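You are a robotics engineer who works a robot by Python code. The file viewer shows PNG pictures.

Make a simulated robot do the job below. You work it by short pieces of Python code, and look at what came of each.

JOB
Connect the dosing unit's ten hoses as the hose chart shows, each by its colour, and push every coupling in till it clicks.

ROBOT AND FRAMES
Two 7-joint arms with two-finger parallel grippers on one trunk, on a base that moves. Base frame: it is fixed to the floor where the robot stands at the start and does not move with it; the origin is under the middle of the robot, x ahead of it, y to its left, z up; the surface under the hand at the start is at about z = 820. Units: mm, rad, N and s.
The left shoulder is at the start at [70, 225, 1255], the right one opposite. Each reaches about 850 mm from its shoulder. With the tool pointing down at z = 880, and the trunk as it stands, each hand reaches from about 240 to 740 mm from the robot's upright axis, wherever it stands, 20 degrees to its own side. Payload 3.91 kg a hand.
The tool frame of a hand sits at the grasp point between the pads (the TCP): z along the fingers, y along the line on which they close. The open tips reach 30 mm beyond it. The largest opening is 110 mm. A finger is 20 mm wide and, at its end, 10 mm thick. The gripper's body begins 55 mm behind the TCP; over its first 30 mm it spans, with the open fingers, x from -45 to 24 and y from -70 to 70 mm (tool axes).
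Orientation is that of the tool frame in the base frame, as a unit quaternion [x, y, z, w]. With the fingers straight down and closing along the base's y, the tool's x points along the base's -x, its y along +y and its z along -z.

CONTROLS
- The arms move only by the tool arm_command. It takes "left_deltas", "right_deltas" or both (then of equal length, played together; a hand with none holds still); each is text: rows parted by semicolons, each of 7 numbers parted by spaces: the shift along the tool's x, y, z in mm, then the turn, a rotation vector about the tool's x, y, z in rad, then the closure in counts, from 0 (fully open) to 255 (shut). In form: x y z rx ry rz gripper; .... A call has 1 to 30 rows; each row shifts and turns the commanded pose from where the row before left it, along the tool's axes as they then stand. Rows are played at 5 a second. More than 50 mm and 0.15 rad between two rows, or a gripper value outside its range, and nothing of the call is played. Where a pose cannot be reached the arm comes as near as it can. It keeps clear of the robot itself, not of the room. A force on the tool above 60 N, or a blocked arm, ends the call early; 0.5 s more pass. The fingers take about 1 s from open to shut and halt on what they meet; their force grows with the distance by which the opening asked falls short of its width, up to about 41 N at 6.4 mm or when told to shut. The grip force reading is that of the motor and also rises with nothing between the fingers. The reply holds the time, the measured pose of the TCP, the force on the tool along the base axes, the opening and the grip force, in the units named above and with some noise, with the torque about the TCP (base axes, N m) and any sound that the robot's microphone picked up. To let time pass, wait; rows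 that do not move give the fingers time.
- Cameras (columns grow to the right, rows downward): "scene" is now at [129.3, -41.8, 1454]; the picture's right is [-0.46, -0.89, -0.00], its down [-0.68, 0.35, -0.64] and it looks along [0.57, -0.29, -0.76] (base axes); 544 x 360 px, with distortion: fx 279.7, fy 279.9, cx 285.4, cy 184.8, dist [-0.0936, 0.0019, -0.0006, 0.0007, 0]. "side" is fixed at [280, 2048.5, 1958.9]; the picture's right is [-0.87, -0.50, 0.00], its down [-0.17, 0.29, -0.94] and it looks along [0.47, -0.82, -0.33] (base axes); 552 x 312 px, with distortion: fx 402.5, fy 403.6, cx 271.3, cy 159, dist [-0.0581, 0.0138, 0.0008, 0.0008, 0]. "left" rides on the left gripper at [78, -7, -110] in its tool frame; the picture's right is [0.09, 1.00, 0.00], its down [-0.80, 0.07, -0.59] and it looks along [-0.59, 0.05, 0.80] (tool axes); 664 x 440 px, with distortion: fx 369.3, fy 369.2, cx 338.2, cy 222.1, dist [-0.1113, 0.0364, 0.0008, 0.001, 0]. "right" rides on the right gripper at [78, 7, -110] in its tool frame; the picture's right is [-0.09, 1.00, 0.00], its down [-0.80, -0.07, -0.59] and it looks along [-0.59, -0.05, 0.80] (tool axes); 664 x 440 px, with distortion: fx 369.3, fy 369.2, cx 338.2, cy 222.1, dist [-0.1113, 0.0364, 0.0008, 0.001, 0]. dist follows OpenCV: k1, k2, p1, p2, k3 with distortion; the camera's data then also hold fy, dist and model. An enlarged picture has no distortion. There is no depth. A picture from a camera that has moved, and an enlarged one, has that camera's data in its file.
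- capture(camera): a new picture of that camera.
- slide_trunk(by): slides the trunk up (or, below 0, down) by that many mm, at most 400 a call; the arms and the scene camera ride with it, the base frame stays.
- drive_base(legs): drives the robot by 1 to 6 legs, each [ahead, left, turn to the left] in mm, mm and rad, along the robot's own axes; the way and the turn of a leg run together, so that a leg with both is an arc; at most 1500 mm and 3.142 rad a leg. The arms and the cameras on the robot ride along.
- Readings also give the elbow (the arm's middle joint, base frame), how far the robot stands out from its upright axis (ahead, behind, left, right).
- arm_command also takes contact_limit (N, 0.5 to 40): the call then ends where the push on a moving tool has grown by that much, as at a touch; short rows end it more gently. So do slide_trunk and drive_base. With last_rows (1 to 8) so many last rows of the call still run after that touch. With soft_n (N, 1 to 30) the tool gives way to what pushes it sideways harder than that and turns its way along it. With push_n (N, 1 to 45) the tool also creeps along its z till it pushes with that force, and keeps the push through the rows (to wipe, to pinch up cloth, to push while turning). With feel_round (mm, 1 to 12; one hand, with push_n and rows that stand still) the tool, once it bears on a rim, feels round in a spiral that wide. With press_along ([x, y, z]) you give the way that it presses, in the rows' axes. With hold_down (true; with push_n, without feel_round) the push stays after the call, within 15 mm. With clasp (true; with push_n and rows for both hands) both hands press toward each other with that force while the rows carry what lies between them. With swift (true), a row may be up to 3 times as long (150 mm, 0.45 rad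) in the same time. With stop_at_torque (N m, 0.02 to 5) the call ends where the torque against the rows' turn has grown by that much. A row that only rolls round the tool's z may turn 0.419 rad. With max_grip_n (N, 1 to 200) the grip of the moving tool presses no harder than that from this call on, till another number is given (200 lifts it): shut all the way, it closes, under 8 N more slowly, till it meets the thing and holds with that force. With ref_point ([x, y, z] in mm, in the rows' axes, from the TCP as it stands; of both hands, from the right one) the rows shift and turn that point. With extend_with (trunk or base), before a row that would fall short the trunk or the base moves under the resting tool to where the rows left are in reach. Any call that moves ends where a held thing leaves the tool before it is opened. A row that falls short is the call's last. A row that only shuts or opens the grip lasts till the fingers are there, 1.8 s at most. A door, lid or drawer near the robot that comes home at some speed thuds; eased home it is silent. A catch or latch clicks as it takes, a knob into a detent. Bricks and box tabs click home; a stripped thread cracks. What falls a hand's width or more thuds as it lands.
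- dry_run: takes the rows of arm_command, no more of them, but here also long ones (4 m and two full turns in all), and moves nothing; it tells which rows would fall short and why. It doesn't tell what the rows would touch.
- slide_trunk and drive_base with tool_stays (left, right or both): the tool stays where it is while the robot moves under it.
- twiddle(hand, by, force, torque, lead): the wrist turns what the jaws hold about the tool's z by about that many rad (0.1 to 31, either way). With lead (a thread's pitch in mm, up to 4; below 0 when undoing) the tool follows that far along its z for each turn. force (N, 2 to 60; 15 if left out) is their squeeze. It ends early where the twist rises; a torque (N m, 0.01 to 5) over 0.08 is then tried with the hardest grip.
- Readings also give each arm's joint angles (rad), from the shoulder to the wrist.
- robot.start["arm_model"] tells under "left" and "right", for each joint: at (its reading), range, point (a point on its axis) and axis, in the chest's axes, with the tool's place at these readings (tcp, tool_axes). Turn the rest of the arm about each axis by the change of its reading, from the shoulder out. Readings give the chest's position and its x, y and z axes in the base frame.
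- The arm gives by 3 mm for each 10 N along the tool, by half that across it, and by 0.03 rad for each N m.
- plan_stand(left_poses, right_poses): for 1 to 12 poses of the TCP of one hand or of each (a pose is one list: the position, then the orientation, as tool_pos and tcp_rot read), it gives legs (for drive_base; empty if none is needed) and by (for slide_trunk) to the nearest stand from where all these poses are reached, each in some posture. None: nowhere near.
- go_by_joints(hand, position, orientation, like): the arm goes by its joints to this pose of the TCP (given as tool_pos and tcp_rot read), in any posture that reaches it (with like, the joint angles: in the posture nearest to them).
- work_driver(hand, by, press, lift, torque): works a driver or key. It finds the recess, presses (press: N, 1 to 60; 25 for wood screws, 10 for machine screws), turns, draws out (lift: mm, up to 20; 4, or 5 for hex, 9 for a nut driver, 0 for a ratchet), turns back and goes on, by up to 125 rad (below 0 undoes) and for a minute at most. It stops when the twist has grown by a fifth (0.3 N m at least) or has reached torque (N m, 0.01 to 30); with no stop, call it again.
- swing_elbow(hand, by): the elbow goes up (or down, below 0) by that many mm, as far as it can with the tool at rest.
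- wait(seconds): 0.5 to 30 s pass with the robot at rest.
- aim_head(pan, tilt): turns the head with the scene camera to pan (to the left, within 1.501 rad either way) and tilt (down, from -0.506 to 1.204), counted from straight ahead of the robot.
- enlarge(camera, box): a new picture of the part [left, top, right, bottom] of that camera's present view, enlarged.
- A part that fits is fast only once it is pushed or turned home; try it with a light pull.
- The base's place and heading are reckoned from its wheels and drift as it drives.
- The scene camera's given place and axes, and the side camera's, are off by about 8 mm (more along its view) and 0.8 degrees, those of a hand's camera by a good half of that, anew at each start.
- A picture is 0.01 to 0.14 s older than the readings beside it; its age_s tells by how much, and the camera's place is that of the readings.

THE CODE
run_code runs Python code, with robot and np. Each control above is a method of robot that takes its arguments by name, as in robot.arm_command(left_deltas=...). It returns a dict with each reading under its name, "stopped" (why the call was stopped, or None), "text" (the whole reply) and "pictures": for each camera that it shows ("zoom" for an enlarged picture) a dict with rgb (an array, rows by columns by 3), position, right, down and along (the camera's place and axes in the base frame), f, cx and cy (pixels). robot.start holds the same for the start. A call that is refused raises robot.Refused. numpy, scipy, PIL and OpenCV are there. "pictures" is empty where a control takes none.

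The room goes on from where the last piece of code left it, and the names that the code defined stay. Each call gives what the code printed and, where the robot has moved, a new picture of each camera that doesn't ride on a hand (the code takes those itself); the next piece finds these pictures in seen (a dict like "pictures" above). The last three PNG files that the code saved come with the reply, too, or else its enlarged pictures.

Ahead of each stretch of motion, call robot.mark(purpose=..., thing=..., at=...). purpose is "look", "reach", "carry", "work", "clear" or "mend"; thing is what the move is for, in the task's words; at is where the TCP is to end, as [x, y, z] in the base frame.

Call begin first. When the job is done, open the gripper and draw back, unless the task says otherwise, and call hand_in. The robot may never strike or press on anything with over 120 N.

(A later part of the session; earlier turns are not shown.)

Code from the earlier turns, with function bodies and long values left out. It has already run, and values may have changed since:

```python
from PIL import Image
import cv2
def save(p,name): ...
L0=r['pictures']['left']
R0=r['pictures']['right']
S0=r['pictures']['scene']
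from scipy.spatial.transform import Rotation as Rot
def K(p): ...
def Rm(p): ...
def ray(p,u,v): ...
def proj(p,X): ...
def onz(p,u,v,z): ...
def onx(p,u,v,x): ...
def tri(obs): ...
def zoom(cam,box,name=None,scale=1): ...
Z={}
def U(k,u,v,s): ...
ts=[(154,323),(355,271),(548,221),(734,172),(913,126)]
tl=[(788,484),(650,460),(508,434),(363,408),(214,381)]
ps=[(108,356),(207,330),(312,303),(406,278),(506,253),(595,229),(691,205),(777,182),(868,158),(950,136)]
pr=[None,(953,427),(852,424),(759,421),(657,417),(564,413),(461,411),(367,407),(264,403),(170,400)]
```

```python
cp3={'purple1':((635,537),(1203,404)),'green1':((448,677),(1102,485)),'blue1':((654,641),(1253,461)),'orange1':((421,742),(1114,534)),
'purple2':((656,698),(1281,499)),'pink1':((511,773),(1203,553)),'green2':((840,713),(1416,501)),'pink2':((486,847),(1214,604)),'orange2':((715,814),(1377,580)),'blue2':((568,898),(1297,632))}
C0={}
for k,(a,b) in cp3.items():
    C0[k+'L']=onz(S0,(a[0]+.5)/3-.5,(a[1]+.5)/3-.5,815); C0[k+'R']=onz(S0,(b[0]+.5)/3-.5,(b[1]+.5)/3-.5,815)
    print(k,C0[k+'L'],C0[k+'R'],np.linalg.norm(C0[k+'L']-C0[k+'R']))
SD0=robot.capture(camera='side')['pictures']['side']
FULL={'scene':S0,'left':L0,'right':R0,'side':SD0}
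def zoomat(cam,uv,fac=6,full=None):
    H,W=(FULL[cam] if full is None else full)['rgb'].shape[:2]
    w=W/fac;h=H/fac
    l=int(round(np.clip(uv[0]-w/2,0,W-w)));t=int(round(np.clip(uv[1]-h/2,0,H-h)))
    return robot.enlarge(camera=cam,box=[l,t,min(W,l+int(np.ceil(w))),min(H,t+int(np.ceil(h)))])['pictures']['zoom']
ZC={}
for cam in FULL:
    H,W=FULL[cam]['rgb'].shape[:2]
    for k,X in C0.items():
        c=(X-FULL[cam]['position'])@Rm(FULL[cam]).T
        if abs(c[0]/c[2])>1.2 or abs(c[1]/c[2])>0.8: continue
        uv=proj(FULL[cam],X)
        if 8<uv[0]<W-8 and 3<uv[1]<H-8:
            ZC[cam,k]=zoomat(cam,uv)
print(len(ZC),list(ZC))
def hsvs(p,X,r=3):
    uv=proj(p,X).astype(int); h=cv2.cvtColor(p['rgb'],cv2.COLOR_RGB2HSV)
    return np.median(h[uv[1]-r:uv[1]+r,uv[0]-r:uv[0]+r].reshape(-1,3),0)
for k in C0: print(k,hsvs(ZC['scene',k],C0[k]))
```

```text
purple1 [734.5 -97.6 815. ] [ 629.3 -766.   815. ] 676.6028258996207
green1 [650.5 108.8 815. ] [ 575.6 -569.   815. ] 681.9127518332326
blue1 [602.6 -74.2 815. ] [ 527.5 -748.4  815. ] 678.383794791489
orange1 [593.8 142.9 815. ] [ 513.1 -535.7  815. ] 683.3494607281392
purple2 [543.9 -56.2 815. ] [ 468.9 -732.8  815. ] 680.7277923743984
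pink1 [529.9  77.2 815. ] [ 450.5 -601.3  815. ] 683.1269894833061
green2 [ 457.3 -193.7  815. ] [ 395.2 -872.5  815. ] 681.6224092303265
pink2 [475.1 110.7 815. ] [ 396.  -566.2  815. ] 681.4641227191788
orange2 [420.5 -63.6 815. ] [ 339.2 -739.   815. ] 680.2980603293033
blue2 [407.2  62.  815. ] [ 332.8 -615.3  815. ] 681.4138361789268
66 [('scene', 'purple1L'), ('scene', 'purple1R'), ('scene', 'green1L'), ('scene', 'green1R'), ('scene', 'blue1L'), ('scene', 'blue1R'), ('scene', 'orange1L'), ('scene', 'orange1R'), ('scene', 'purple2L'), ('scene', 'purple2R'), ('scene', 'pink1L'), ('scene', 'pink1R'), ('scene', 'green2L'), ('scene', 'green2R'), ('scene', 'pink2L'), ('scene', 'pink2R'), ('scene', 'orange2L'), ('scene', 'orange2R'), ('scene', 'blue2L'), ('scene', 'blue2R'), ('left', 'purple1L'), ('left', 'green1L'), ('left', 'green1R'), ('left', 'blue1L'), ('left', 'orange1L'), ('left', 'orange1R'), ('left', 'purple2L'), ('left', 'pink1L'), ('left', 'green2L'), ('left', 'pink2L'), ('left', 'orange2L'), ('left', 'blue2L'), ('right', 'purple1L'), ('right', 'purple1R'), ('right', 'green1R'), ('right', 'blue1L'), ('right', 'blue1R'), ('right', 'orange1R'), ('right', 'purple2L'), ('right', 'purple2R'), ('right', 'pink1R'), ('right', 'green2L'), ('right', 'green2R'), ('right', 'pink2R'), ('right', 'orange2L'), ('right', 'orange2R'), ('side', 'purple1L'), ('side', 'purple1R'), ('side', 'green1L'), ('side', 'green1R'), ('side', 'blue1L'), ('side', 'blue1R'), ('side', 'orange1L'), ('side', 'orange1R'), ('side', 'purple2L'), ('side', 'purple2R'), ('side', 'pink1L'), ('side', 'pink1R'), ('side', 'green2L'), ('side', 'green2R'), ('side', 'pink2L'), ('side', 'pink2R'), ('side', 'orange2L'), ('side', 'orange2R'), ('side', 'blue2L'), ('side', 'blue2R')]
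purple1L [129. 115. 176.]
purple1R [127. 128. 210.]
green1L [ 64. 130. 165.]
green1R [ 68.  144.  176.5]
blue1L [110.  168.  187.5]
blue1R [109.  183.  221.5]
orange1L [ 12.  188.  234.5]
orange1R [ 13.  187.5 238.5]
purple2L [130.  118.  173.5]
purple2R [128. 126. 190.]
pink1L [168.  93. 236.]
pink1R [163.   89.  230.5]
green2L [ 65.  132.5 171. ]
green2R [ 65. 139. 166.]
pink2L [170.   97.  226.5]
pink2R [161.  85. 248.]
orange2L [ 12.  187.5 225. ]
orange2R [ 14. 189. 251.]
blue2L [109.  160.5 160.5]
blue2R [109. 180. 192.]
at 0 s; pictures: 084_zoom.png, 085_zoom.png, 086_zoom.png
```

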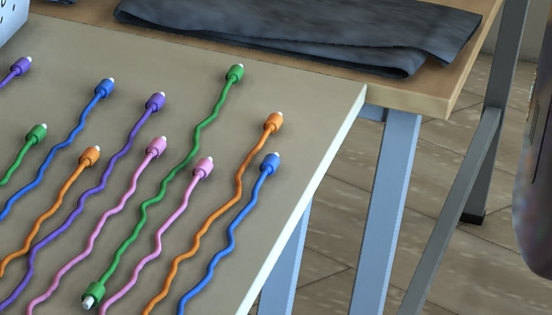

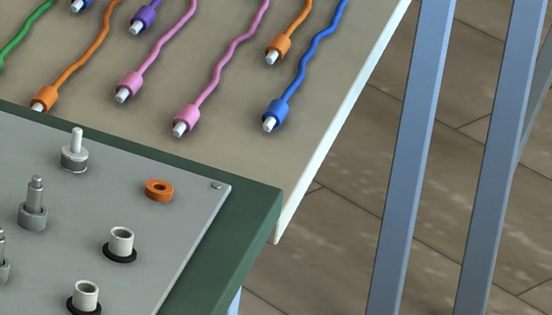

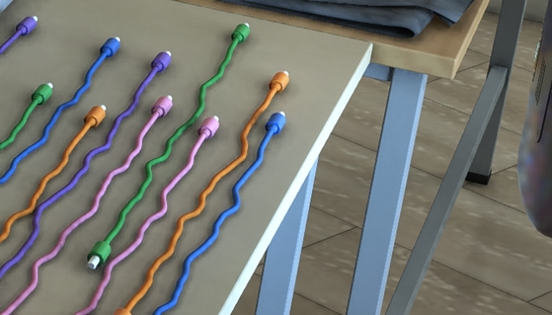

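```python
HUE={'purple':(120,142,60,50),'green':(55,80,70,40),'blue':(101,116,110,60),'orange':(5,19,135,90),'pink':(150,178,45,90)}
def col(k): return k.rstrip('LR').rstrip('12')
def cmask(rgb,c):
    h=cv2.cvtColor(cv2.GaussianBlur(rgb,(0,0),0.8),cv2.COLOR_RGB2HSV); a,b,s,v=HUE[c]
    m=((h[...,0]>=a)&(h[...,0]<=b)&(h[...,1]>=s)&(h[...,2]>=v)).astype(np.uint8)
    return m
def bodyblob(p,c,X,rmm=5.7):
    dist=np.dot(X-p['position'],p['along']); s=p['f']/dist
    m=cmask(p['rgb'],c)
    k=max(3,int(2*s*1.2)|1); m=cv2.morphologyEx(m,cv2.MORPH_CLOSE,cv2.getStructuringElement(cv2.MORPH_ELLIPSE,(k,k)))
    k=int(2*rmm*s)|1
    o=cv2.morphologyEx(m,cv2.MORPH_OPEN,cv2.getStructuringElement(cv2.MORPH_ELLIPSE,(k,k)))
    n,lab,st,cen=cv2.connectedComponentsWithStats(o)
    if n<2: return None
    uv=proj(p,X); d=np.linalg.norm(cen[1:]-uv,axis=1); i=np.argmin(d)+1
    if d[i-1]>40*s: return None
    x,y,w,h,a=st[i]
    if x==0 or y==0 or x+w==o.shape[1] or y+h==o.shape[0]: return None
    return cen[i],lab==i,a/s/s
OBS=[];tiles=[]
for (cam,k),p in ZC.items():
    r=bodyblob(p,col(k),C0[k])
    if r is None: print('none',cam,k); continue
    cen,m,a=r; im=p['rgb'].copy()
    cs,_=cv2.findContours(m.astype(np.uint8),cv2.RETR_EXTERNAL,cv2.CHAIN_APPROX_NONE); cv2.drawContours(im,cs,-1,(255,255,0),1)
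    s=p['f']/np.dot(C0[k]-p['position'],p['along'])
    t=cv2.resize(cv2.getRectSubPix(im,(int(70*s),int(46*s)),tuple(map(float,cen))),(150,100)); cv2.putText(t,cam+k,(2,12),0,0.4,(255,255,255)); cv2.putText(t,str(int(a)),(2,95),0,0.4,(255,255,255)); tiles.append(t)
    OBS.append((cam,k,p,cen))
def mosaic(tiles,n,name):
    while len(tiles)%n: tiles=tiles+[np.zeros_like(tiles[0])]
    Image.fromarray(np.vstack([np.hstack(tiles[i:i+n]) for i in range(0,len(tiles),n)])).save(name)
mosaic(tiles,9,'a.png')
```

```text
none scene orange1L
none right purple1L
none right purple1R
none right orange2R
none side purple1L
none side green1L
none side blue1L
none side orange1L
none side purple2L
none side pink1L
none side pink1R
none side green2L
none side pink2L
none side pink2R
none side orange2L
none side blue2L
at 0 s; pictures: a.png
```

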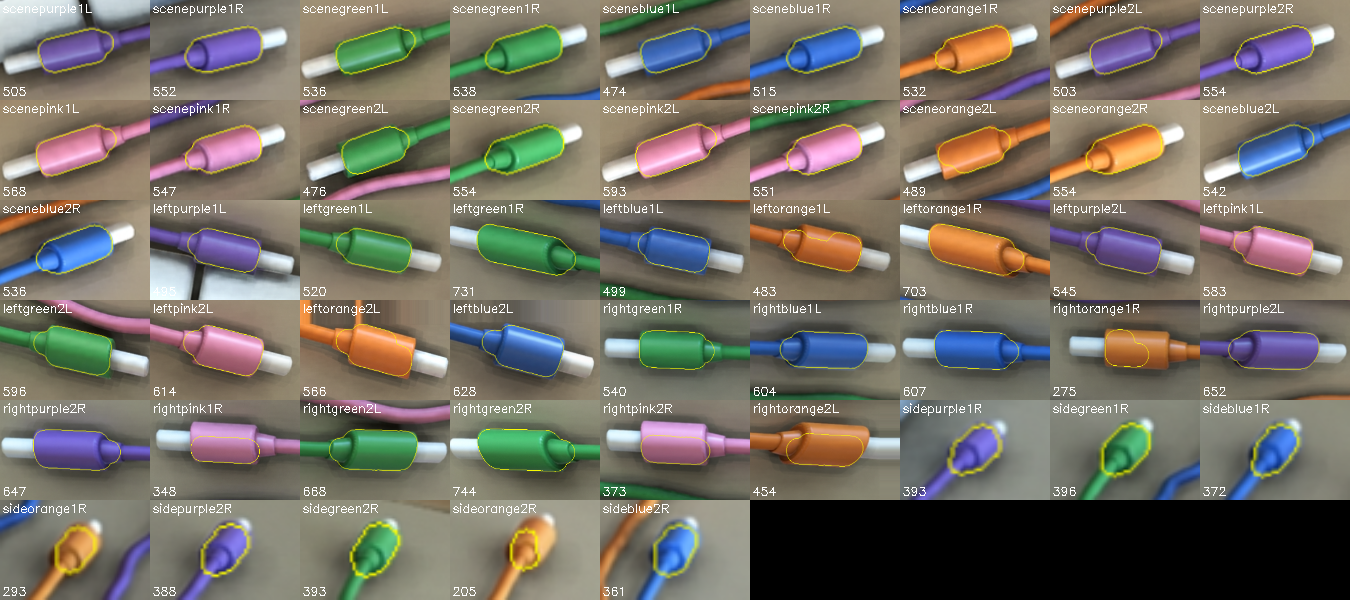

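```python
from scipy.optimize import minimize, least_squares
DIM=dict(rb=8.,lb=28.,rs=4.,ls=14.,rr=5.5,rr2=4.4,lr=8.)
TH=np.linspace(0,2*np.pi,28,endpoint=False)
def pinproj(p,X):
    c=(X-p['position'])@Rm(p).T
    if p.get('dist',None) is not None: return proj(p,X)
    return np.stack([c[...,0]/c[...,2]*p['f']+p['cx'],c[...,1]/c[...,2]*p['f']+p['cy']],-1)
def circ(c,a,r):
    e1=np.cross(a,[0.01,0.02,1.]);e1/=np.linalg.norm(e1);e2=np.cross(a,e1)
    return c+r*(np.outer(np.cos(TH),e1)+np.outer(np.sin(TH),e2))
def hulls(p,c,a,D=None):
    D=D or DIM; h=D['lb']/2
    parts={'body':[(-h,D['rb']-.8),(-h+.8,D['rb']),(h-.8,D['rb']),(h,D['rb']-.8)],'stem':[(h,D['rs']),(h+D['ls']-1,D['rs']),(h+D['ls'],D['rs']-1)],'rel':[(-h,D['rr']),(-h-D['lr'],D['rr2'])],'hose':[(-h-D['lr'],3.),(-h-D['lr']-10,3.)]}
    out={}
    for k,v in parts.items():
        uv=pinproj(p,np.vstack([circ(c+a*t,a,r) for t,r in v])).astype(np.float32)
        out[k]=cv2.convexHull(uv)[:,0,:]
    return out
def fillh(shape,h,off,sc):
    m=np.zeros((shape[0]*3,shape[1]*3),np.uint8)
    cv2.fillConvexPoly(m,np.round((((h-off+.5)*sc*3)-.5)*16).astype(np.int32),255,cv2.LINE_8,4)
    return cv2.resize(m,(shape[1],shape[0]),interpolation=cv2.INTER_AREA).astype(np.float32)/255
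def softmaps(p,c,X):
    rgb=p['rgb'].astype(np.float32)+6
    ch=rgb/rgb.sum(2,keepdims=True)
    s=p['f']/np.dot(X-p['position'],p['along'])
    m=cmask(p['rgb'],c)>0
    uv=pinproj(p,X); yy,xx=np.mgrid[:m.shape[0],:m.shape[1]]; rr=np.hypot(xx-uv[0],yy-uv[1])
    fg=np.median(ch[m&(rr<16*s)],0)
    allm=sum(cmask(p['rgb'],q) for q in HUE)>0
    bgm=(~allm)&(rr<32*s); bg=np.median(ch[bgm],0)
    d=fg-bg; t=((ch-bg)@d)/(d@d); perp=np.linalg.norm((ch-bg)-t[...,None]*d,axis=2)/np.linalg.norm(d)
    P=np.clip((t-0.15-np.maximum(perp-0.35,0))/0.5,0,1)
    mn=p['rgb'].min(2).astype(np.float32); b=np.percentile(mn[bgm],60)
    Wm=np.clip((mn-b-5)/35,0,1)*(1-P)
    return P,Wm
def score(p,maps,c,a,D=None,useW=True):
    P,Wm,off,sc=maps
    H=hulls(p,c,a,D)
    b=fillh(P.shape,H['body'],off,sc); r=np.maximum(fillh(P.shape,H['rel'],off,sc),fillh(P.shape,H['hose'],off,sc)); s=fillh(P.shape,H['stem'],off,sc)
    if np.dot(a,p['position']-(c+a*14))>0: cm=np.maximum(b,r)*(1-s)
    else: cm=np.maximum(b,r); s=s*(1-b)
    return (cm*(2*P-1)).sum()+(0.5*(s*(2*Wm-1)).sum() if useW else 0)
def prep(p,c,X,ppm=2.5,R=42):
    P,Wm=softmaps(p,c,X); s=p['f']/np.dot(X-p['position'],p['along']); uv=pinproj(p,X)
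    sc=min(1,ppm/s); n=int(2*R*s*sc); off=uv-R*s
    M=np.array([[sc,0,(-off[0]+.5)*sc-.5],[0,sc,(-off[1]+.5)*sc-.5]])
    f=lambda A: cv2.warpAffine(cv2.GaussianBlur(A,(0,0),0.4/sc),M,(n,n),flags=cv2.INTER_LINEAR,borderValue=0.5)
    return f(P),f(Wm),off,sc
def dirv(yaw,pit=0): return np.array([np.cos(yaw)*np.cos(pit),np.sin(yaw)*np.cos(pit),np.sin(pit)])
def nm(f,x0,st,it=200):
    x0=np.array(x0,float); S=np.vstack([x0]+[x0+np.eye(len(x0))[i]*st[i] for i in range(len(x0))])
    return minimize(f,x0,method='Nelder-Mead',options=dict(initial_simplex=S,maxfev=it,xatol=0.02,fatol=0.3))
def fitflat(p,c,X,yaw,z=None,useW=True):
    z=X[2] if z is None else z
    maps=prep(p,c,X)
    f=lambda q:-score(p,maps,np.array([q[0],q[1],z]),dirv(q[2]/20),None,useW)
    r=nm(f,[X[0],X[1],yaw*20],[2,2,2]); r=nm(f,r.x,[.7,.7,.7])
    return np.array([r.x[0],r.x[1],z]),r.x[2]/20,-r.fun
def drawc(p,c,a,im=None):
    im=p['rgb'].copy() if im is None else im
    for k,h in hulls(p,c,a).items():
        if k!='hose': cv2.polylines(im,[np.round(h*16).astype(np.int32)],True,(255,255,0),1,cv2.LINE_AA,4)
    return im
def tile(p,im,X,txt='',w=70,h=46,size=(210,138)):
    s=p['f']/np.dot(X-p['position'],p['along'])
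    t=cv2.resize(cv2.getRectSubPix(im,(int(w*s),int(h*s)),tuple(map(float,pinproj(p,X)))),size,interpolation=cv2.INTER_AREA); cv2.putText(t,txt,(2,12),0,0.4,(255,255,255)); return t
import time
t0=time.time();tiles=[]
for cam,k in [('scene','blue2L'),('left','purple2L'),('left','green1L'),('right','purple2R'),('right','blue1R'),('left','pink1L')]:
    p=ZC[cam,k]; cen=bodyblob(p,col(k),C0[k])[0]; X=onz(p,*cen,815); yaw=1.46 if k[-1]=='L' else -1.68
    X,yaw,s=fitflat(p,col(k),X,yaw); maps=prep(p,col(k),X,4)
    def f(q):
        D=dict(DIM,rb=q[3],lb=q[4],rs=q[5],ls=q[6]); return -score(p,maps,np.array([q[0],q[1],815]),dirv(q[2]/20),D)
    r=nm(f,[X[0],X[1],yaw*20,8,28,4,14],[.5]*7,500); print(cam,k,r.x.round(2))
    tiles.append(tile(p,drawc(p,X,dirv(yaw)),X,cam+k,size=(420,276)))
mosaic(tiles,3,'a.png'); print(time.time()-t0)
```

```text
scene blue2L [405.1  60.8  29.4   8.3  29.    3.8  14.9]
left purple2L [537.3 -65.8  28.8   8.3  29.4   4.   14.7]
left green1L [647.6  97.9  28.8   8.1  28.9   4.   16.3]
right purple2R [ 457.2 -729.6  -34.1    8.4   29.1    4.    16.3]
right blue1R [ 517.3 -746.5  -34.1    8.3   29.1    4.    16.4]
left pink1L [526.5  68.6  28.6   8.5  28.7   4.   16.6]
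10.584303855895996
at 0 s; pictures: a.png
```

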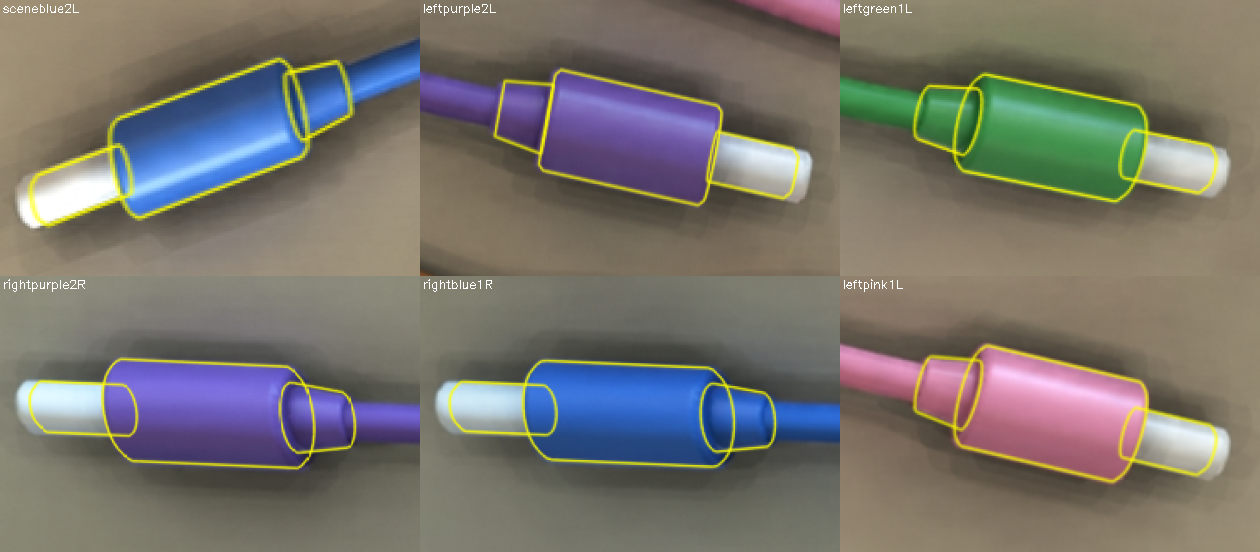

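```python
DIM['ls']=16.
HUE['orange']=(5,19,120,90); HUE['pink']=(145,179,35,90)
OBS=[];tiles=[];t0=time.time()
for (cam,k),p in ZC.items():
    if cam=='side': continue
    r=bodyblob(p,col(k),C0[k])
    if r is None: print('none',cam,k); continue
    X=onz(p,*r[0],815); yaw=1.45 if k[-1]=='L' else -1.69
    X,yaw,s=fitflat(p,col(k),X,yaw)
    OBS.append((cam,k,p,pinproj(p,X)))
    tiles.append(tile(p,drawc(p,X,dirv(yaw)),X,cam+k,size=(168,110)))
mosaic(tiles,8,'a.png'); print(time.time()-t0)
def holefit(p,X,search=18):
    # dark round hole near the predicted place
    s=p['f']/np.dot(X-p['position'],p['along']); uv=pinproj(p,X)
    g=cv2.GaussianBlur(p['rgb'].mean(2).astype(np.float32),(0,0),max(0.6,0.3*s))
    ring=cv2.GaussianBlur(g,(0,0),5*s)-cv2.GaussianBlur(g,(0,0),2*s)
    yy,xx=np.mgrid[:g.shape[0],:g.shape[1]]; rr=np.hypot(xx-uv[0],yy-uv[1])
    i=np.argmax(np.where(rr<search*s,ring,-1e9)); v,u=np.unravel_index(i,g.shape)
    rr=np.hypot(xx-u,yy-v); lo=g[v,u]; hi=np.percentile(g[(rr>4*s)&(rr<8*s)],75)
    m=((g<(lo+hi)/2)&(rr<7.5*s)).astype(np.uint8); n,lab,st,cen=cv2.connectedComponentsWithStats(m)
    return cen[lab[v,u]],lab==lab[v,u],st[lab[v,u],4]/s/s,hi-lo
SN=['Tblue','Tpink','Tgreen','Torange','Tpurple']+[f'{i}{s}' for i in range(1,6) for s in ('IN','OUT')]+list('ABCDE')
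man=[(192,297),(286,272),(378,248),(467,225),(554,203)]
SK0={}
for n,(k,a) in zip(SN,[('s1',a) for a in ts]+[('s2',a) for a in ps]+[('s3',a) for a in man]):
    SK0[n]=onz(*U(k,*a,2),850)
    print(n,SK0[n])
```

```text
none left orange2L
none right purple1L
none right purple1R
none right orange2R
18.656245231628418
Tblue [771.6 125.4 850. ]
Tpink [764.   57.9 850. ]
Tgreen [756.4  -9.5 850. ]
Torange [749.3 -77.1 850. ]
Tpurple [ 741.5 -144.5  850. ]
1IN [ 733.1 -225.2  850. ]
1OUT [ 728.5 -268.5  850. ]
2IN [ 723.1 -315.4  850. ]
2OUT [ 718.6 -358.7  850. ]
3IN [ 712.9 -405.3  850. ]
3OUT [ 708.6 -448.3  850. ]
4IN [ 702.9 -495.1  850. ]
4OUT [ 698.4 -538.6  850. ]
5IN [ 693.5 -585.5  850. ]
5OUT [ 689.1 -628.9  850. ]
A [ 678.4 -718.7  850. ]
B [ 673.1 -770.3  850. ]
C [ 667.4 -821.9  850. ]
D [ 661.7 -872.8  850. ]
E [ 655.6 -923.5  850. ]
at 0 s; pictures: a.png
```

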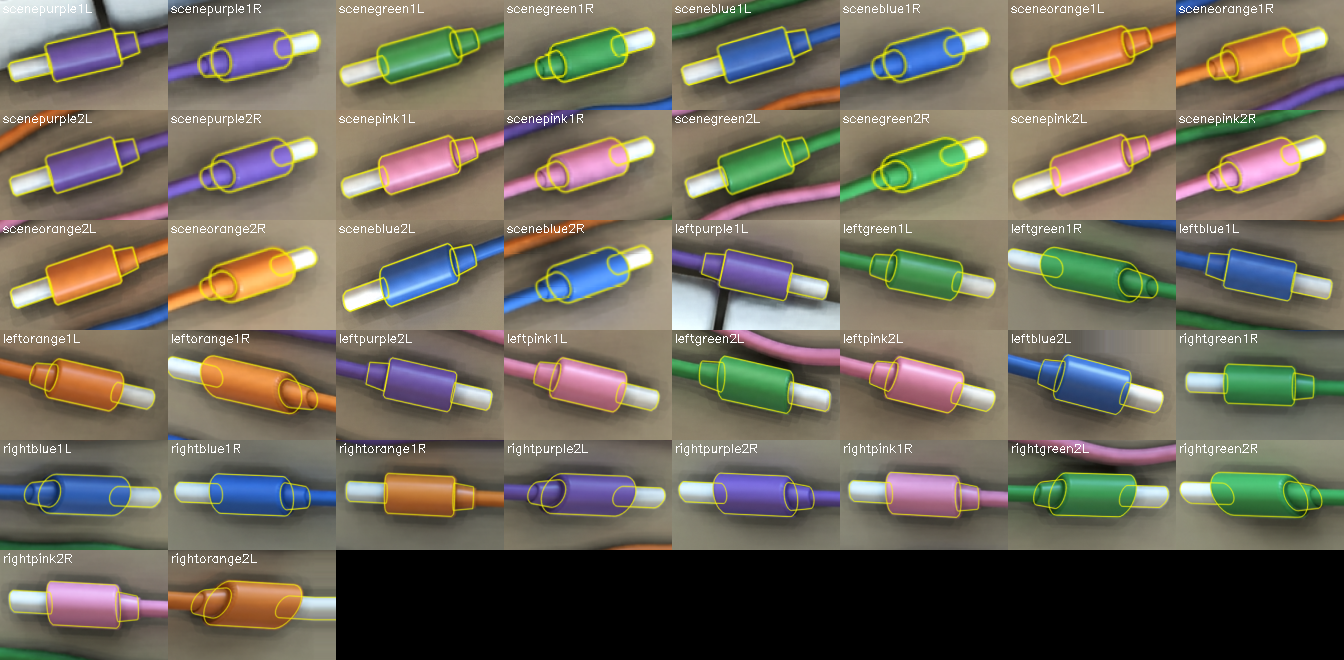

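```python
tiles=[];OBSS=[]
vis={'scene':SN,'left':SN[:5]+['1IN','1OUT','3IN','3OUT','4IN','4OUT'],'right':SN[6:15]+['A','E']}
for cam,names in vis.items():
    for n in names:
        X=SK0[n]; p=zoomat(cam,proj(FULL[cam],X))
        cen,m,a,con=holefit(p,X,16)
        im=p['rgb'].copy(); cv2.drawMarker(im,tuple(int(round(c)) for c in cen),(255,0,0),cv2.MARKER_CROSS,8)
        Xc=onz(p,*cen,850)
        tiles.append(tile(p,im,Xc,f'{cam} {n} {a:.0f} {con:.0f}',size=(168,110)))
        OBSS.append((cam,n,p,cen))
mosaic(tiles,8,'a.png')
Z['lf1']=zoom('left',[130,120,240,193],'b.png',1.5)
Z['lf2']=zoom('left',[440,150,550,223],'c.png',1.5)
```

```text
at 0 s; pictures: a.png, b.png, c.png
```

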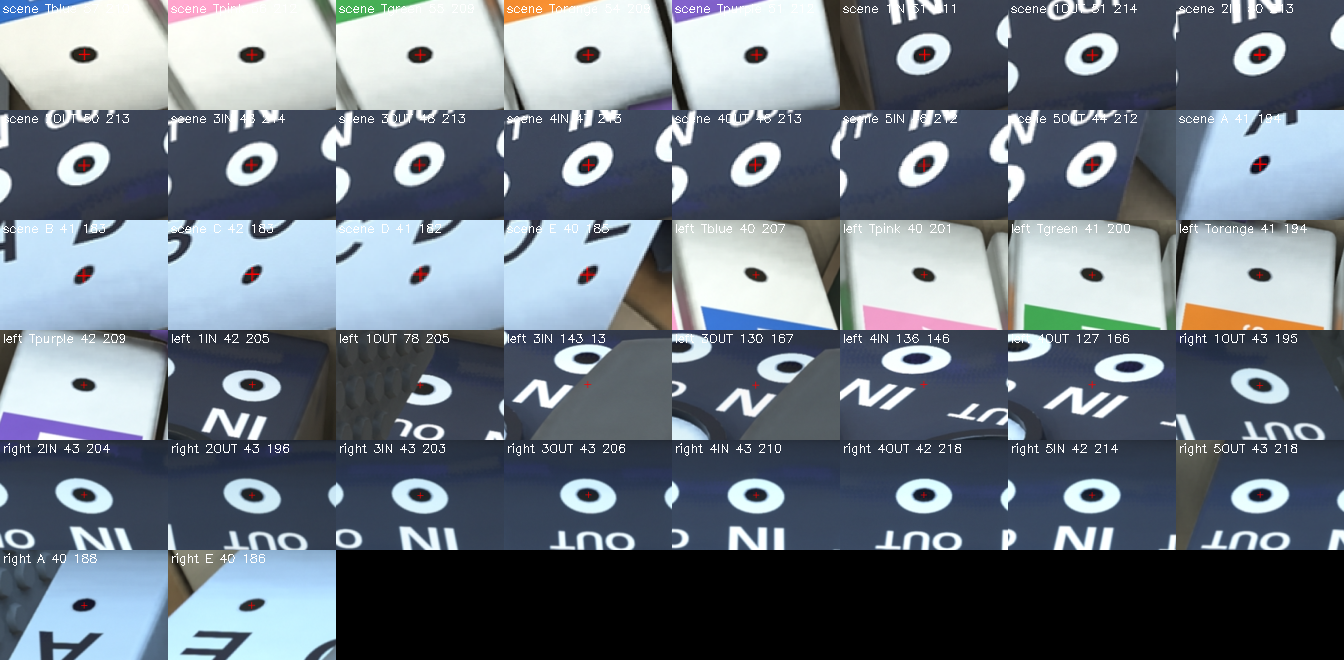

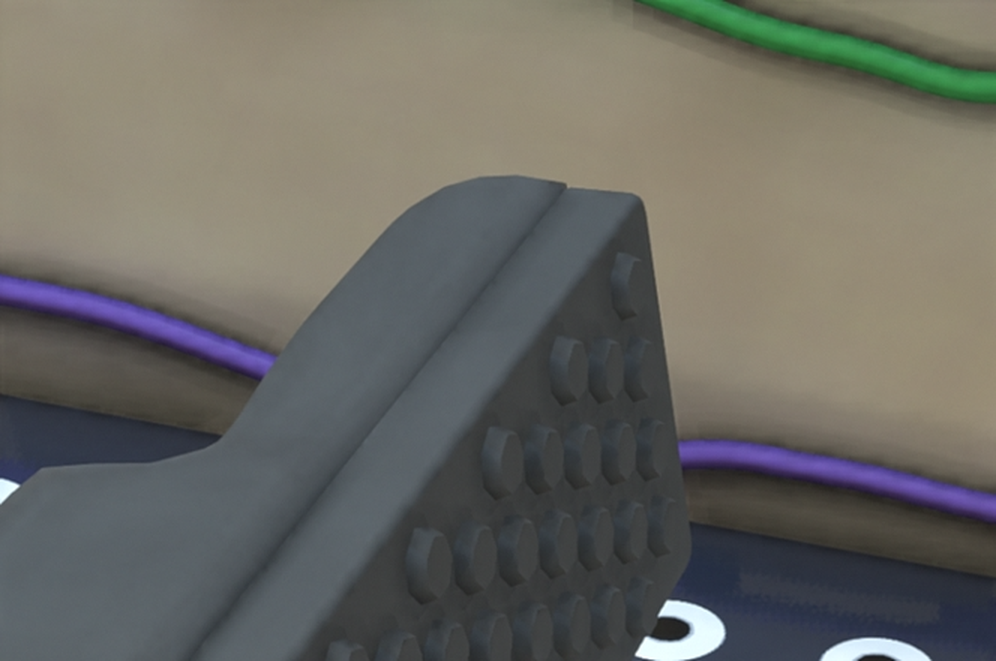

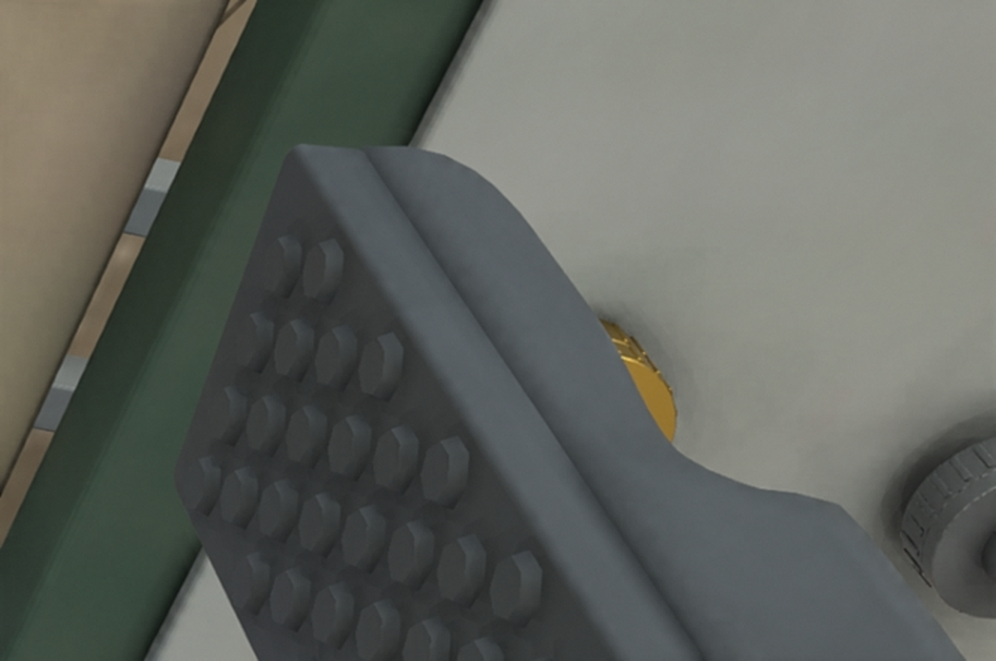

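```python
Z['rf1']=zoom('right',[130,145,240,218],'a.png',1.5)
Z['rf2']=zoom('right',[430,125,540,198],'b.png',1.5)
st=robot.start
def TP(r,h): return np.array(r[h+'_tool_pos'],float),Rot.from_quat(r[h+'_tcp_rot']).as_matrix()
for h,ks in (('left',('lf1','lf2')),('right',('rf1','rf2'))):
    P,R=TP(st,h)
    print(h,'cam in tool',(FULL[h]['position']-P)@R, (Rm(FULL[h])@R).round(4).tolist())
    for k,sg in zip(ks,(-1,1)):
        print(k,[(pinproj(Z[k],P+R@np.array([x,sg*55,30]))+.5)*1.5-.5 for x in (10,-10)])
Z['sf']=zoom('scene',[405,55,495,115],'c.png',2)
```

```text
left cam in tool [  79.7   -6.5 -110.5] [[0.0876, 0.9961, 0.0013], [-0.8013, 0.0712, -0.5941], [-0.5919, 0.0511, 0.8043]]
lf1 [array([719.8, 268.3]), array([766.9, 618.2])]
lf2 [array([231.2, 183.2]), array([121.6, 512.6])]
right cam in tool [  76.6    7.3 -111.4] [[-0.0899, 0.9959, -0.0007], [-0.8, -0.0726, -0.5955], [-0.5931, -0.0531, 0.8033]]
rf1 [array([713.9, 160.5]), array([826.2, 494.5])]
rf2 [array([328.6, 146.1]), array([282. , 507.6])]
at 0 s; pictures: a.png, b.png, c.png
```

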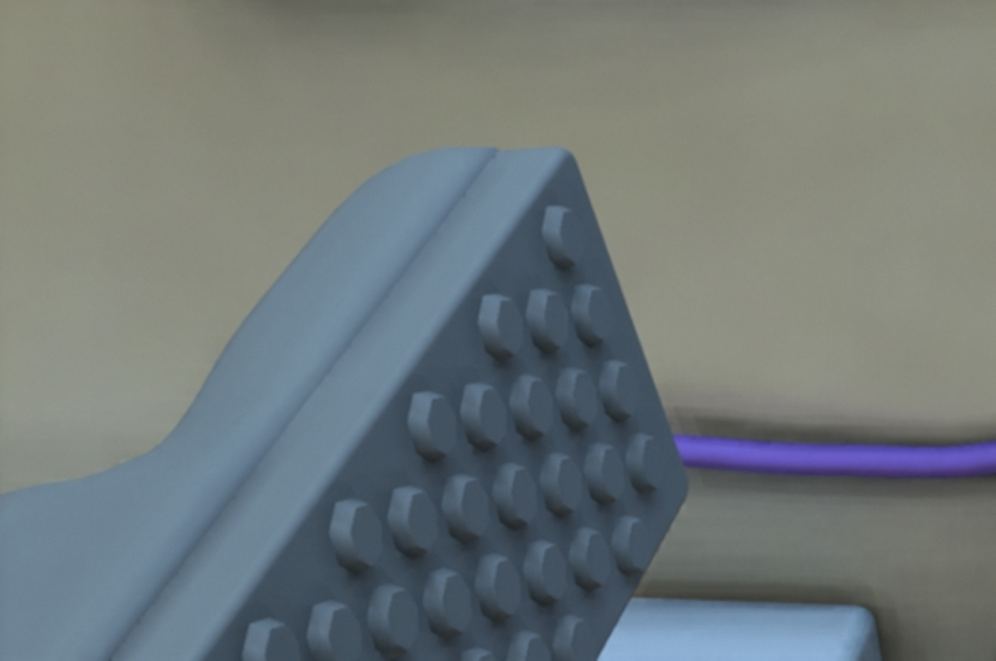

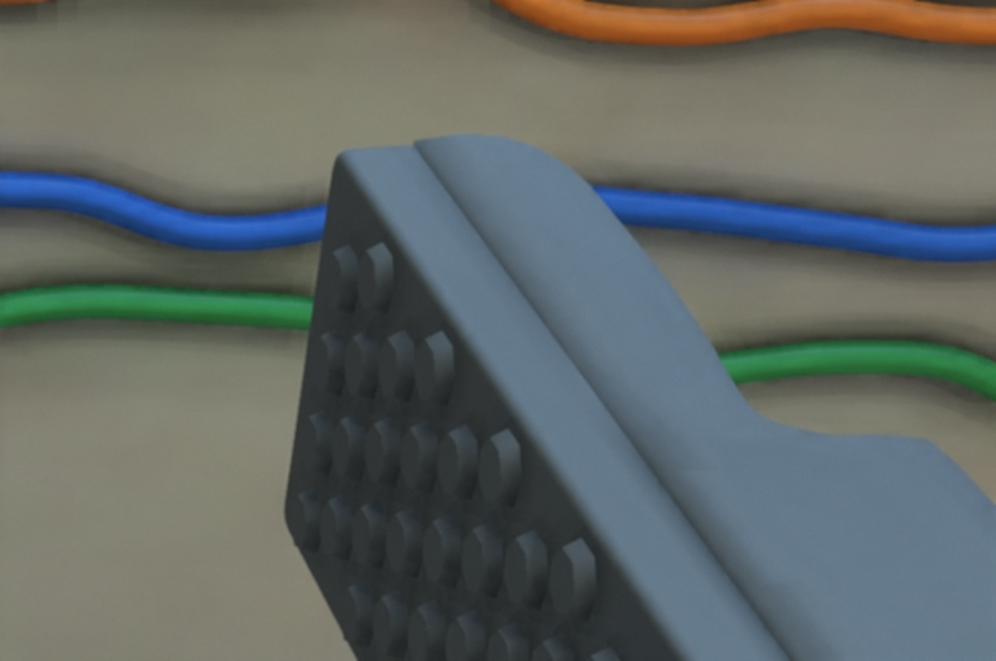

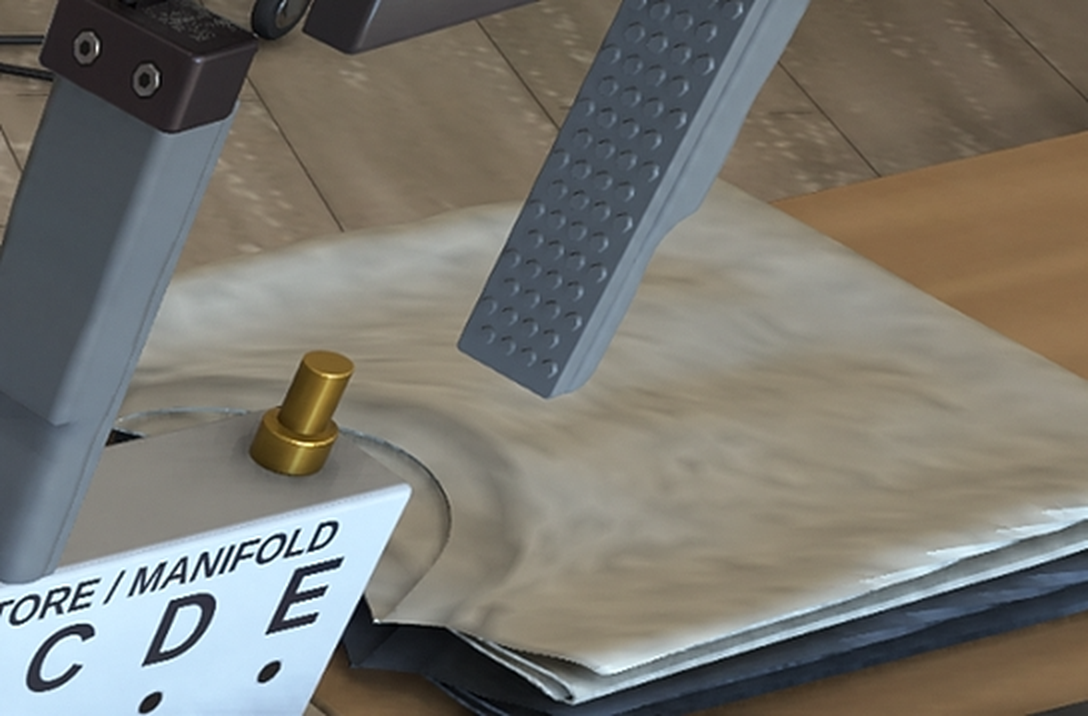

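```python
for i in range(3):
    r=robot.capture(camera='left'); print(r['text']); print(list(r.keys())); print(r['pictures']['left']['position'])
print(robot.dry_run(left_deltas='0 0 0 0 0 0 0'))
import inspect
print([m for m in dir(robot) if not m.startswith('_')])
```

```text
taken
['stopped', 'text', 'taken', 'pictures']
[ 359.5  -68.1 1406.5]
taken
['stopped', 'text', 'taken', 'pictures']
[ 359.5  -68.1 1406.5]
taken
['stopped', 'text', 'taken', 'pictures']
[ 359.5  -68.1 1406.5]
{'stopped': None, 'text': 'every row is in reach', 'every row is in reach': '', 'pictures': {}}
['Refused', 'start']
at 0 s; pictures: scene, side
```

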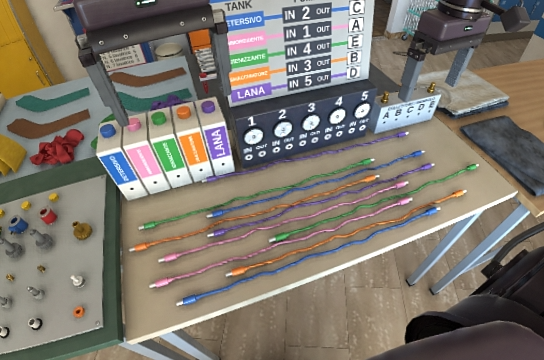

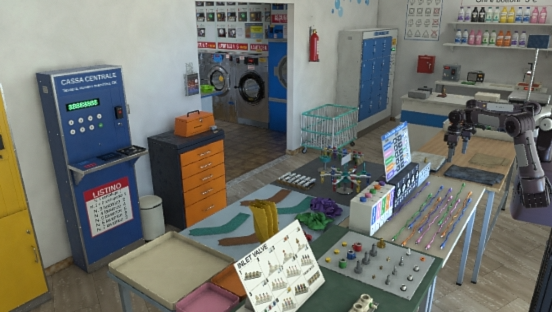

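```python
def mount(h):
    a=np.radians(5.09)*(-1 if h=='left' else 1); t=np.radians(36.5)
    Rz=Rot.from_rotvec([0,0,a]).as_matrix()
    M=np.array([[0,1,0],[-np.cos(t),0,-np.sin(t)],[-np.sin(t),0,np.cos(t)]])@Rz.T
    return Rz@np.array([78.3,0,-110.3]),M
def tool_from_cam(p,h):
    m,M=mount(h); R=Rot.from_matrix(Rm(p).T@M).as_matrix(); return np.array(p['position'])-R@m,R
for h in ('left','right'): print(tool_from_cam(FULL[h],h)[0],TP(st,h)[0])
CORR={c:np.zeros(6) for c in ('scene','left','right','side')}
def corr(p,cam,q=None):
    q=CORR[cam] if q is None else q
    R=Rm(p); R2=Rot.from_rotvec(np.radians(q[3:6])).as_matrix()@R
    o=dict(p); o['position']=np.array(p['position'])+R.T@q[:3]; o['right'],o['down'],o['along']=R2; o['raw']=p
    return o
FING=[('left',*U('lf1',643,194,1.5),'left',(10,-55,30)),('left',*U('lf1',693,568,1.5),'left',(-10,-55,30)),('left',*U('lf2',295,143,1.5),'left',(10,55,30)),('left',*U('lf2',172,480,1.5),'left',(-10,55,30)),
('right',*U('rf1',570,147,1.5),'right',(10,-55,30)),('right',*U('rf1',690,492,1.5),'right',(-10,-55,30)),('right',*U('rf2',337,151,1.5),'right',(10,55,30)),('right',*U('rf2',283,527,1.5),'right',(-10,55,30)),
('scene',*U('sf',455,347,2),'right',(-10,-55,30)),('scene',*U('sf',549,400,2),'right',(10,-55,30)),('scene',*U('g1',483,645,2),'left',(10,55,30)),('scene',*U('g1',915,524,2),'left',(10,-55,30))]
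T0={h:tool_from_cam(FULL[h],h) for h in ('left','right')}
good=[o for o in OBSS if not(o[0]=='left' and o[1] in('1OUT','3IN','3OUT','4IN','4OUT'))]
cams=['scene','left','right']; CN=list(C0)
def unpack(x):
    q={c:x[6*i:6*i+6] for i,c in enumerate(cams)}; zc,zs,fy,fx,fz=x[18:23]
    P={k:np.r_[x[23+2*i:25+2*i],zc] for i,k in enumerate(CN)}
    P.update({k:np.r_[x[63+2*i:65+2*i],zs] for i,k in enumerate(SN)})
    return q,P,(fx,fy,fz)
def res(x):
    q,P,(fx,fy,fz)=unpack(x); r=[]
    for cam,k,p,uv in OBS+good:
        pc=corr(p,cam,q[cam]); s=p['f']/np.dot(P[k]-pc['position'],pc['along'])
        r+=list((pinproj(pc,P[k])-uv)/s/(0.4 if k in C0 else 0.25))
    for cam,p,u,v,h,t in FING:
        t=np.array(t,float)+[np.sign(t[0])*fx,np.sign(t[1])*fy,fz]
        X=T0[h][0]+T0[h][1]@t; pc=corr(p,cam,q[cam]); s=p['f']/np.dot(X-pc['position'],pc['along'])
        r+=list((pinproj(pc,X)-[u,v])/s/(0.7 if cam=='scene' else 0.2))
    for c in cams: r+=list(q[c]/(np.array([5,5,8,.5,.5,.5]) if c=='scene' else np.array([3,3,4,.3,.3,.3])))
    r+=[fx/.5,fy/.7,fz/.5]
    return np.array(r)
x0=np.r_[np.zeros(18),815,850,0,0,0,np.concatenate([C0[k][:2] for k in CN]),np.concatenate([SK0[k][:2] for k in SN])]
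sol=least_squares(res,x0,loss='soft_l1')
q,P,ff=unpack(sol.x); cov=np.linalg.inv(sol.jac.T@sol.jac); sd=np.sqrt(np.diag(cov))
np.set_printoptions(precision=2)
print(q,ff,np.sqrt(np.mean(sol.fun**2)));print('sd',sd[:27]); print(sol.fun[-45:])
for k in P: print(k,P[k])
```

```text
[ 437.2  -61.2 1296. ] [ 439.   -61.4 1295.9]
[ 401.4 -466.3 1224.4] [ 399.9 -466.6 1223.2]
{'scene': array([ 0.91, -3.38,  7.95,  0.01, -0.16, -0.27]), 'left': array([-0.27, -0.97,  7.25,  0.38, -0.38,  0.62]), 'right': array([ 3.58,  0.43,  8.67,  0.05, -0.16,  0.74])} (np.float64(-0.2251767803474773), np.float64(0.38343240350022023), np.float64(-0.09981841521716384)) 0.5334648875011391
sd [0.77 1.21 0.94 0.14 0.07 0.08 0.24 0.58 0.96 0.15 0.07 0.07 0.23 0.51 0.94 0.15 0.07 0.07 1.31 1.38 0.32 0.11 0.51 1.83 0.64 1.53 1.41]
[-0.24 -1.02 -0.26 -2.95  0.23  0.89  0.2   1.5   0.06 -0.42  0.44  0.02 -0.21  0.58 -0.24  0.06 -0.14 -0.77 -0.28 -0.78  0.67  0.75 -0.8   2.55
  0.18 -0.68  0.99  0.03 -0.33 -0.55 -0.09 -0.32  1.81  1.28 -1.26  2.07  1.19  0.14  2.17  0.15 -0.54  2.48 -0.45  0.55 -0.2 ]
purple1L [ 726.23 -103.85  826.62]
purple1R [ 618.59 -755.13  826.62]
green1L [645.18  96.95 826.62]
green1R [ 568.57 -559.02  826.62]
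blue1L [597.79 -79.09 826.62]
blue1R [ 520.26 -734.97  826.62]
orange1L [589.48 129.65 826.62]
orange1R [ 507.09 -525.45  826.62]
purple2L [539.72 -63.48 826.62]
purple2R [ 461.87 -719.27  826.62]
pink1L [527.47  66.9  826.62]
pink1R [ 445.21 -588.23  826.62]
green2L [ 455.79 -197.56  826.62]
green2R [ 388.92 -854.54  826.62]
pink2L [472.92 100.31 826.62]
pink2R [ 393.46 -555.3   826.62]
orange2L [420.04 -68.3  826.62]
orange2R [ 336.32 -722.93  826.62]
blue2L [405.63  53.2  826.62]
blue2R [ 330.12 -602.72  826.62]
Tblue [760.83 113.31 863.4 ]
Tpink [753.33  47.69 863.4 ]
Tgreen [745.6  -17.85 863.4 ]
Torange [737.93 -83.44 863.4 ]
Tpurple [ 730.12 -148.82  863.4 ]
1IN [ 721.03 -227.35  863.4 ]
1OUT [ 716.19 -269.01  863.4 ]
2IN [ 710.9 -314.6  863.4]
2OUT [ 705.96 -356.29  863.4 ]
3IN [ 700.56 -401.9   863.4 ]
3OUT [ 695.64 -443.54  863.4 ]
4IN [ 690.41 -489.36  863.4 ]
4OUT [ 685.5  -530.95  863.4 ]
5IN [ 680.16 -576.57  863.4 ]
5OUT [ 675.28 -618.36  863.4 ]
A [ 665.18 -705.66  863.4 ]
B [ 659.63 -755.63  863.4 ]
C [ 653.5  -805.03  863.4 ]
D [ 647.73 -854.63  863.4 ]
E [ 642.19 -904.39  863.4 ]
at 0 s; pictures: none, as the robot has not moved
```

```python
CORR.update(q); PW=dict(P)
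S=np.array([PW[k] for k in SN]); a=np.polyfit(S[:,1],S[:,0],1); YAW=-np.arctan(a[0]); print('yaw',np.degrees(YAW))
N=dirv(YAW); Lt=np.array([-N[1],N[0],0]); UP=np.array([0,0,1.])
def uvz(X): X=np.asarray(X); return np.stack([X@N,X@Lt,X[...,2]],-1)
def W(u,v,z): return N*u+Lt*v+UP*z
for k in PW: print(k,uvz(PW[k]).round(1))
def onu(p,u,v,U0):
    o,d=ray(p,u,v); return o+d*(U0-o@N)/(d@N)
def UC(k,u,v,s,cam): 
    p,a,b=U(k,u,v,s); return corr(p,cam),a,b
print('manifold top',uvz(onu(*UC('s3',170,185,2,'scene'),742.6)),uvz(onu(*UC('s3',657,66,2,'scene'),742.6)))
print('manifold bot',uvz(onu(*UC('s3',112,384,2,'scene'),742.6)),uvz(onu(*UC('s3',563,266,2,'scene'),742.6)))
print('pump top',uvz(onu(*UC('s2',10,75,2,'scene'),742.6)),uvz(onu(*UC('s3',143,35,2,'scene'),742.6)),'bot',uvz(onu(*UC('s2',66,438,2,'scene'),742.6)))
print('wheel hub',uvz(tri([UC('s2',569,102,2,'scene'),UC('r1',628,523,1.6,'right')])[0]),uvz(tri([UC('s2',364,152,2,'scene'),UC('r1',848,530,1.6,'right')])[0]))
print('tank bot',uvz(onu(*UC('s1',122,419,2,'scene'),742.6)),'top',uvz(onu(*UC('l1',70,600,1.6,'left'),742.6)))
Sc=corr(S0,'scene')
print('table edge',[uvz(onz(Sc,u/3,v/3,818.6)) for u,v in[(385,1022),(1550,575),(1310,345)]])
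print('purple hose',[uvz(onz(*UC('s2',u,v,2,'scene'),821.6)).round(0) for u,v in[(0,477),(120,458),(220,432),(340,385),(480,370),(600,345),(680,318),(750,316),(900,268),(1000,252),(1080,230)]])
print([uvz(onz(*UC('s3',u,v,2,'scene'),821.6)).round(0) for u,v in[(70,462),(130,437),(200,415),(280,397)]])
# gripper outline in the scene picture
def boxlines(p,P,R,x,y,z,im,s,c):
    pts=np.array([[a,b,d] for a in x for b in y for d in z],float); uv=(pinproj(p,P+pts@R.T)+.5)*s-.5
    for i in range(8):
        for j in range(i):
            if bin(i^j).count('1')==1: cv2.line(im,tuple(np.round(uv[i]).astype(int)),tuple(np.round(uv[j]).astype(int)),c,1,cv2.LINE_AA)
p=corr(Z['g2'],'scene'); im=cv2.resize(p['rgb'],None,fx=2,fy=2,interpolation=cv2.INTER_CUBIC); Pq,Rq=T0['right']
boxlines(p,Pq,Rq,(-22,22),(-55,55),(-55,-75),im,2,(255,255,0)); boxlines(p,Pq,Rq,(-45,24),(-57,57),(-75,-110),im,2,(0,255,255)); boxlines(p,Pq,Rq,(65,110),(-10,25),(-97,-140),im,2,(255,0,0))
for sg in(1,-1): boxlines(p,Pq,Rq,(-10,10),(55*sg,65*sg),(30,-45),im,2,(0,255,0))
Image.fromarray(im).save('a.png')
```

```text
yaw -6.661975262462799
purple1L [733.4 -18.9 826.6]
purple1R [ 702.  -678.3  826.6]
green1L [629.6 171.1 826.6]
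green1R [ 629.6 -489.3  826.6]
blue1L [602.9  -9.2 826.6]
blue1R [ 602.  -669.7  826.6]
orange1L [570.5 197.2 826.6]
orange1R [ 564.6 -463.1  826.6]
purple2L [543.4  -0.4 826.6]
purple2R [ 542.2 -660.8  826.6]
pink1L [516.1 127.6 826.6]
pink1R [ 510.4 -532.6  826.6]
green2L [ 475.6 -143.4  826.6]
green2R [ 485.4 -803.7  826.6]
pink2L [458.1 154.5 826.6]
pink2R [ 455.2 -505.9  826.6]
orange2L [425.1 -19.1 826.6]
orange2R [ 417.9 -679.   826.6]
blue2L [396.7  99.9 826.6]
blue2R [ 397.8 -560.3  826.6]
Tblue [742.5 200.8 863.4]
Tpink [742.7 134.8 863.4]
Tgreen [742.6  68.8 863.4]
Torange [742.6   2.7 863.4]
Tpurple [742.5 -63.1 863.4]
1IN [ 742.5 -142.2  863.4]
1OUT [ 742.6 -184.1  863.4]
2IN [ 742.6 -230.   863.4]
2OUT [ 742.5 -272.   863.4]
3IN [ 742.5 -317.9  863.4]
3OUT [ 742.4 -359.8  863.4]
4IN [ 742.5 -406.   863.4]
4OUT [ 742.5 -447.8  863.4]
5IN [ 742.5 -493.8  863.4]
5OUT [ 742.5 -535.8  863.4]
A [ 742.6 -623.7  863.4]
B [ 742.8 -674.   863.4]
C [ 742.5 -723.8  863.4]
D [ 742.5 -773.7  863.4]
E [ 742.8 -823.8  863.4]
manifold top [ 742.6  -591.44  929.78] [ 742.6  -847.61  929.45]
manifold bot [ 742.6  -593.48  822.52] [ 742.6  -850.39  820.32]
pump top [ 742.6  -121.22 1007.78] [ 742.6  -555.24 1006.71] bot [ 742.6  -119.2   823.69]
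wheel hub [ 737.14 -339.03  940.18] [ 736.02 -251.2   941.18]
tank bot [742.6  228.52 821.86] top [ 742.6   -92.61 1012.21]
table edge [array([354.91, 243.62, 818.6 ]), array([ 354.21, -879.3 ,  818.6 ]), array([ 758.7 , -896.95,  818.6 ])]
purple hose [array([733., -88., 822.]), array([ 725., -137.,  822.]), array([ 725., -181.,  822.]), array([ 733., -238.,  822.]), array([ 720., -298.,  822.]), array([ 715., -353.,  822.]), array([ 718., -393.,  822.]), array([ 708., -423.,  822.]), array([ 712., -501.,  822.]), array([ 705., -549.,  822.]), array([ 705., -592.,  822.])]
[array([ 704., -547.,  822.]), array([ 709., -582.,  822.]), array([ 710., -620.,  822.]), array([ 708., -661.,  822.])]
at 0 s; pictures: a.png
```

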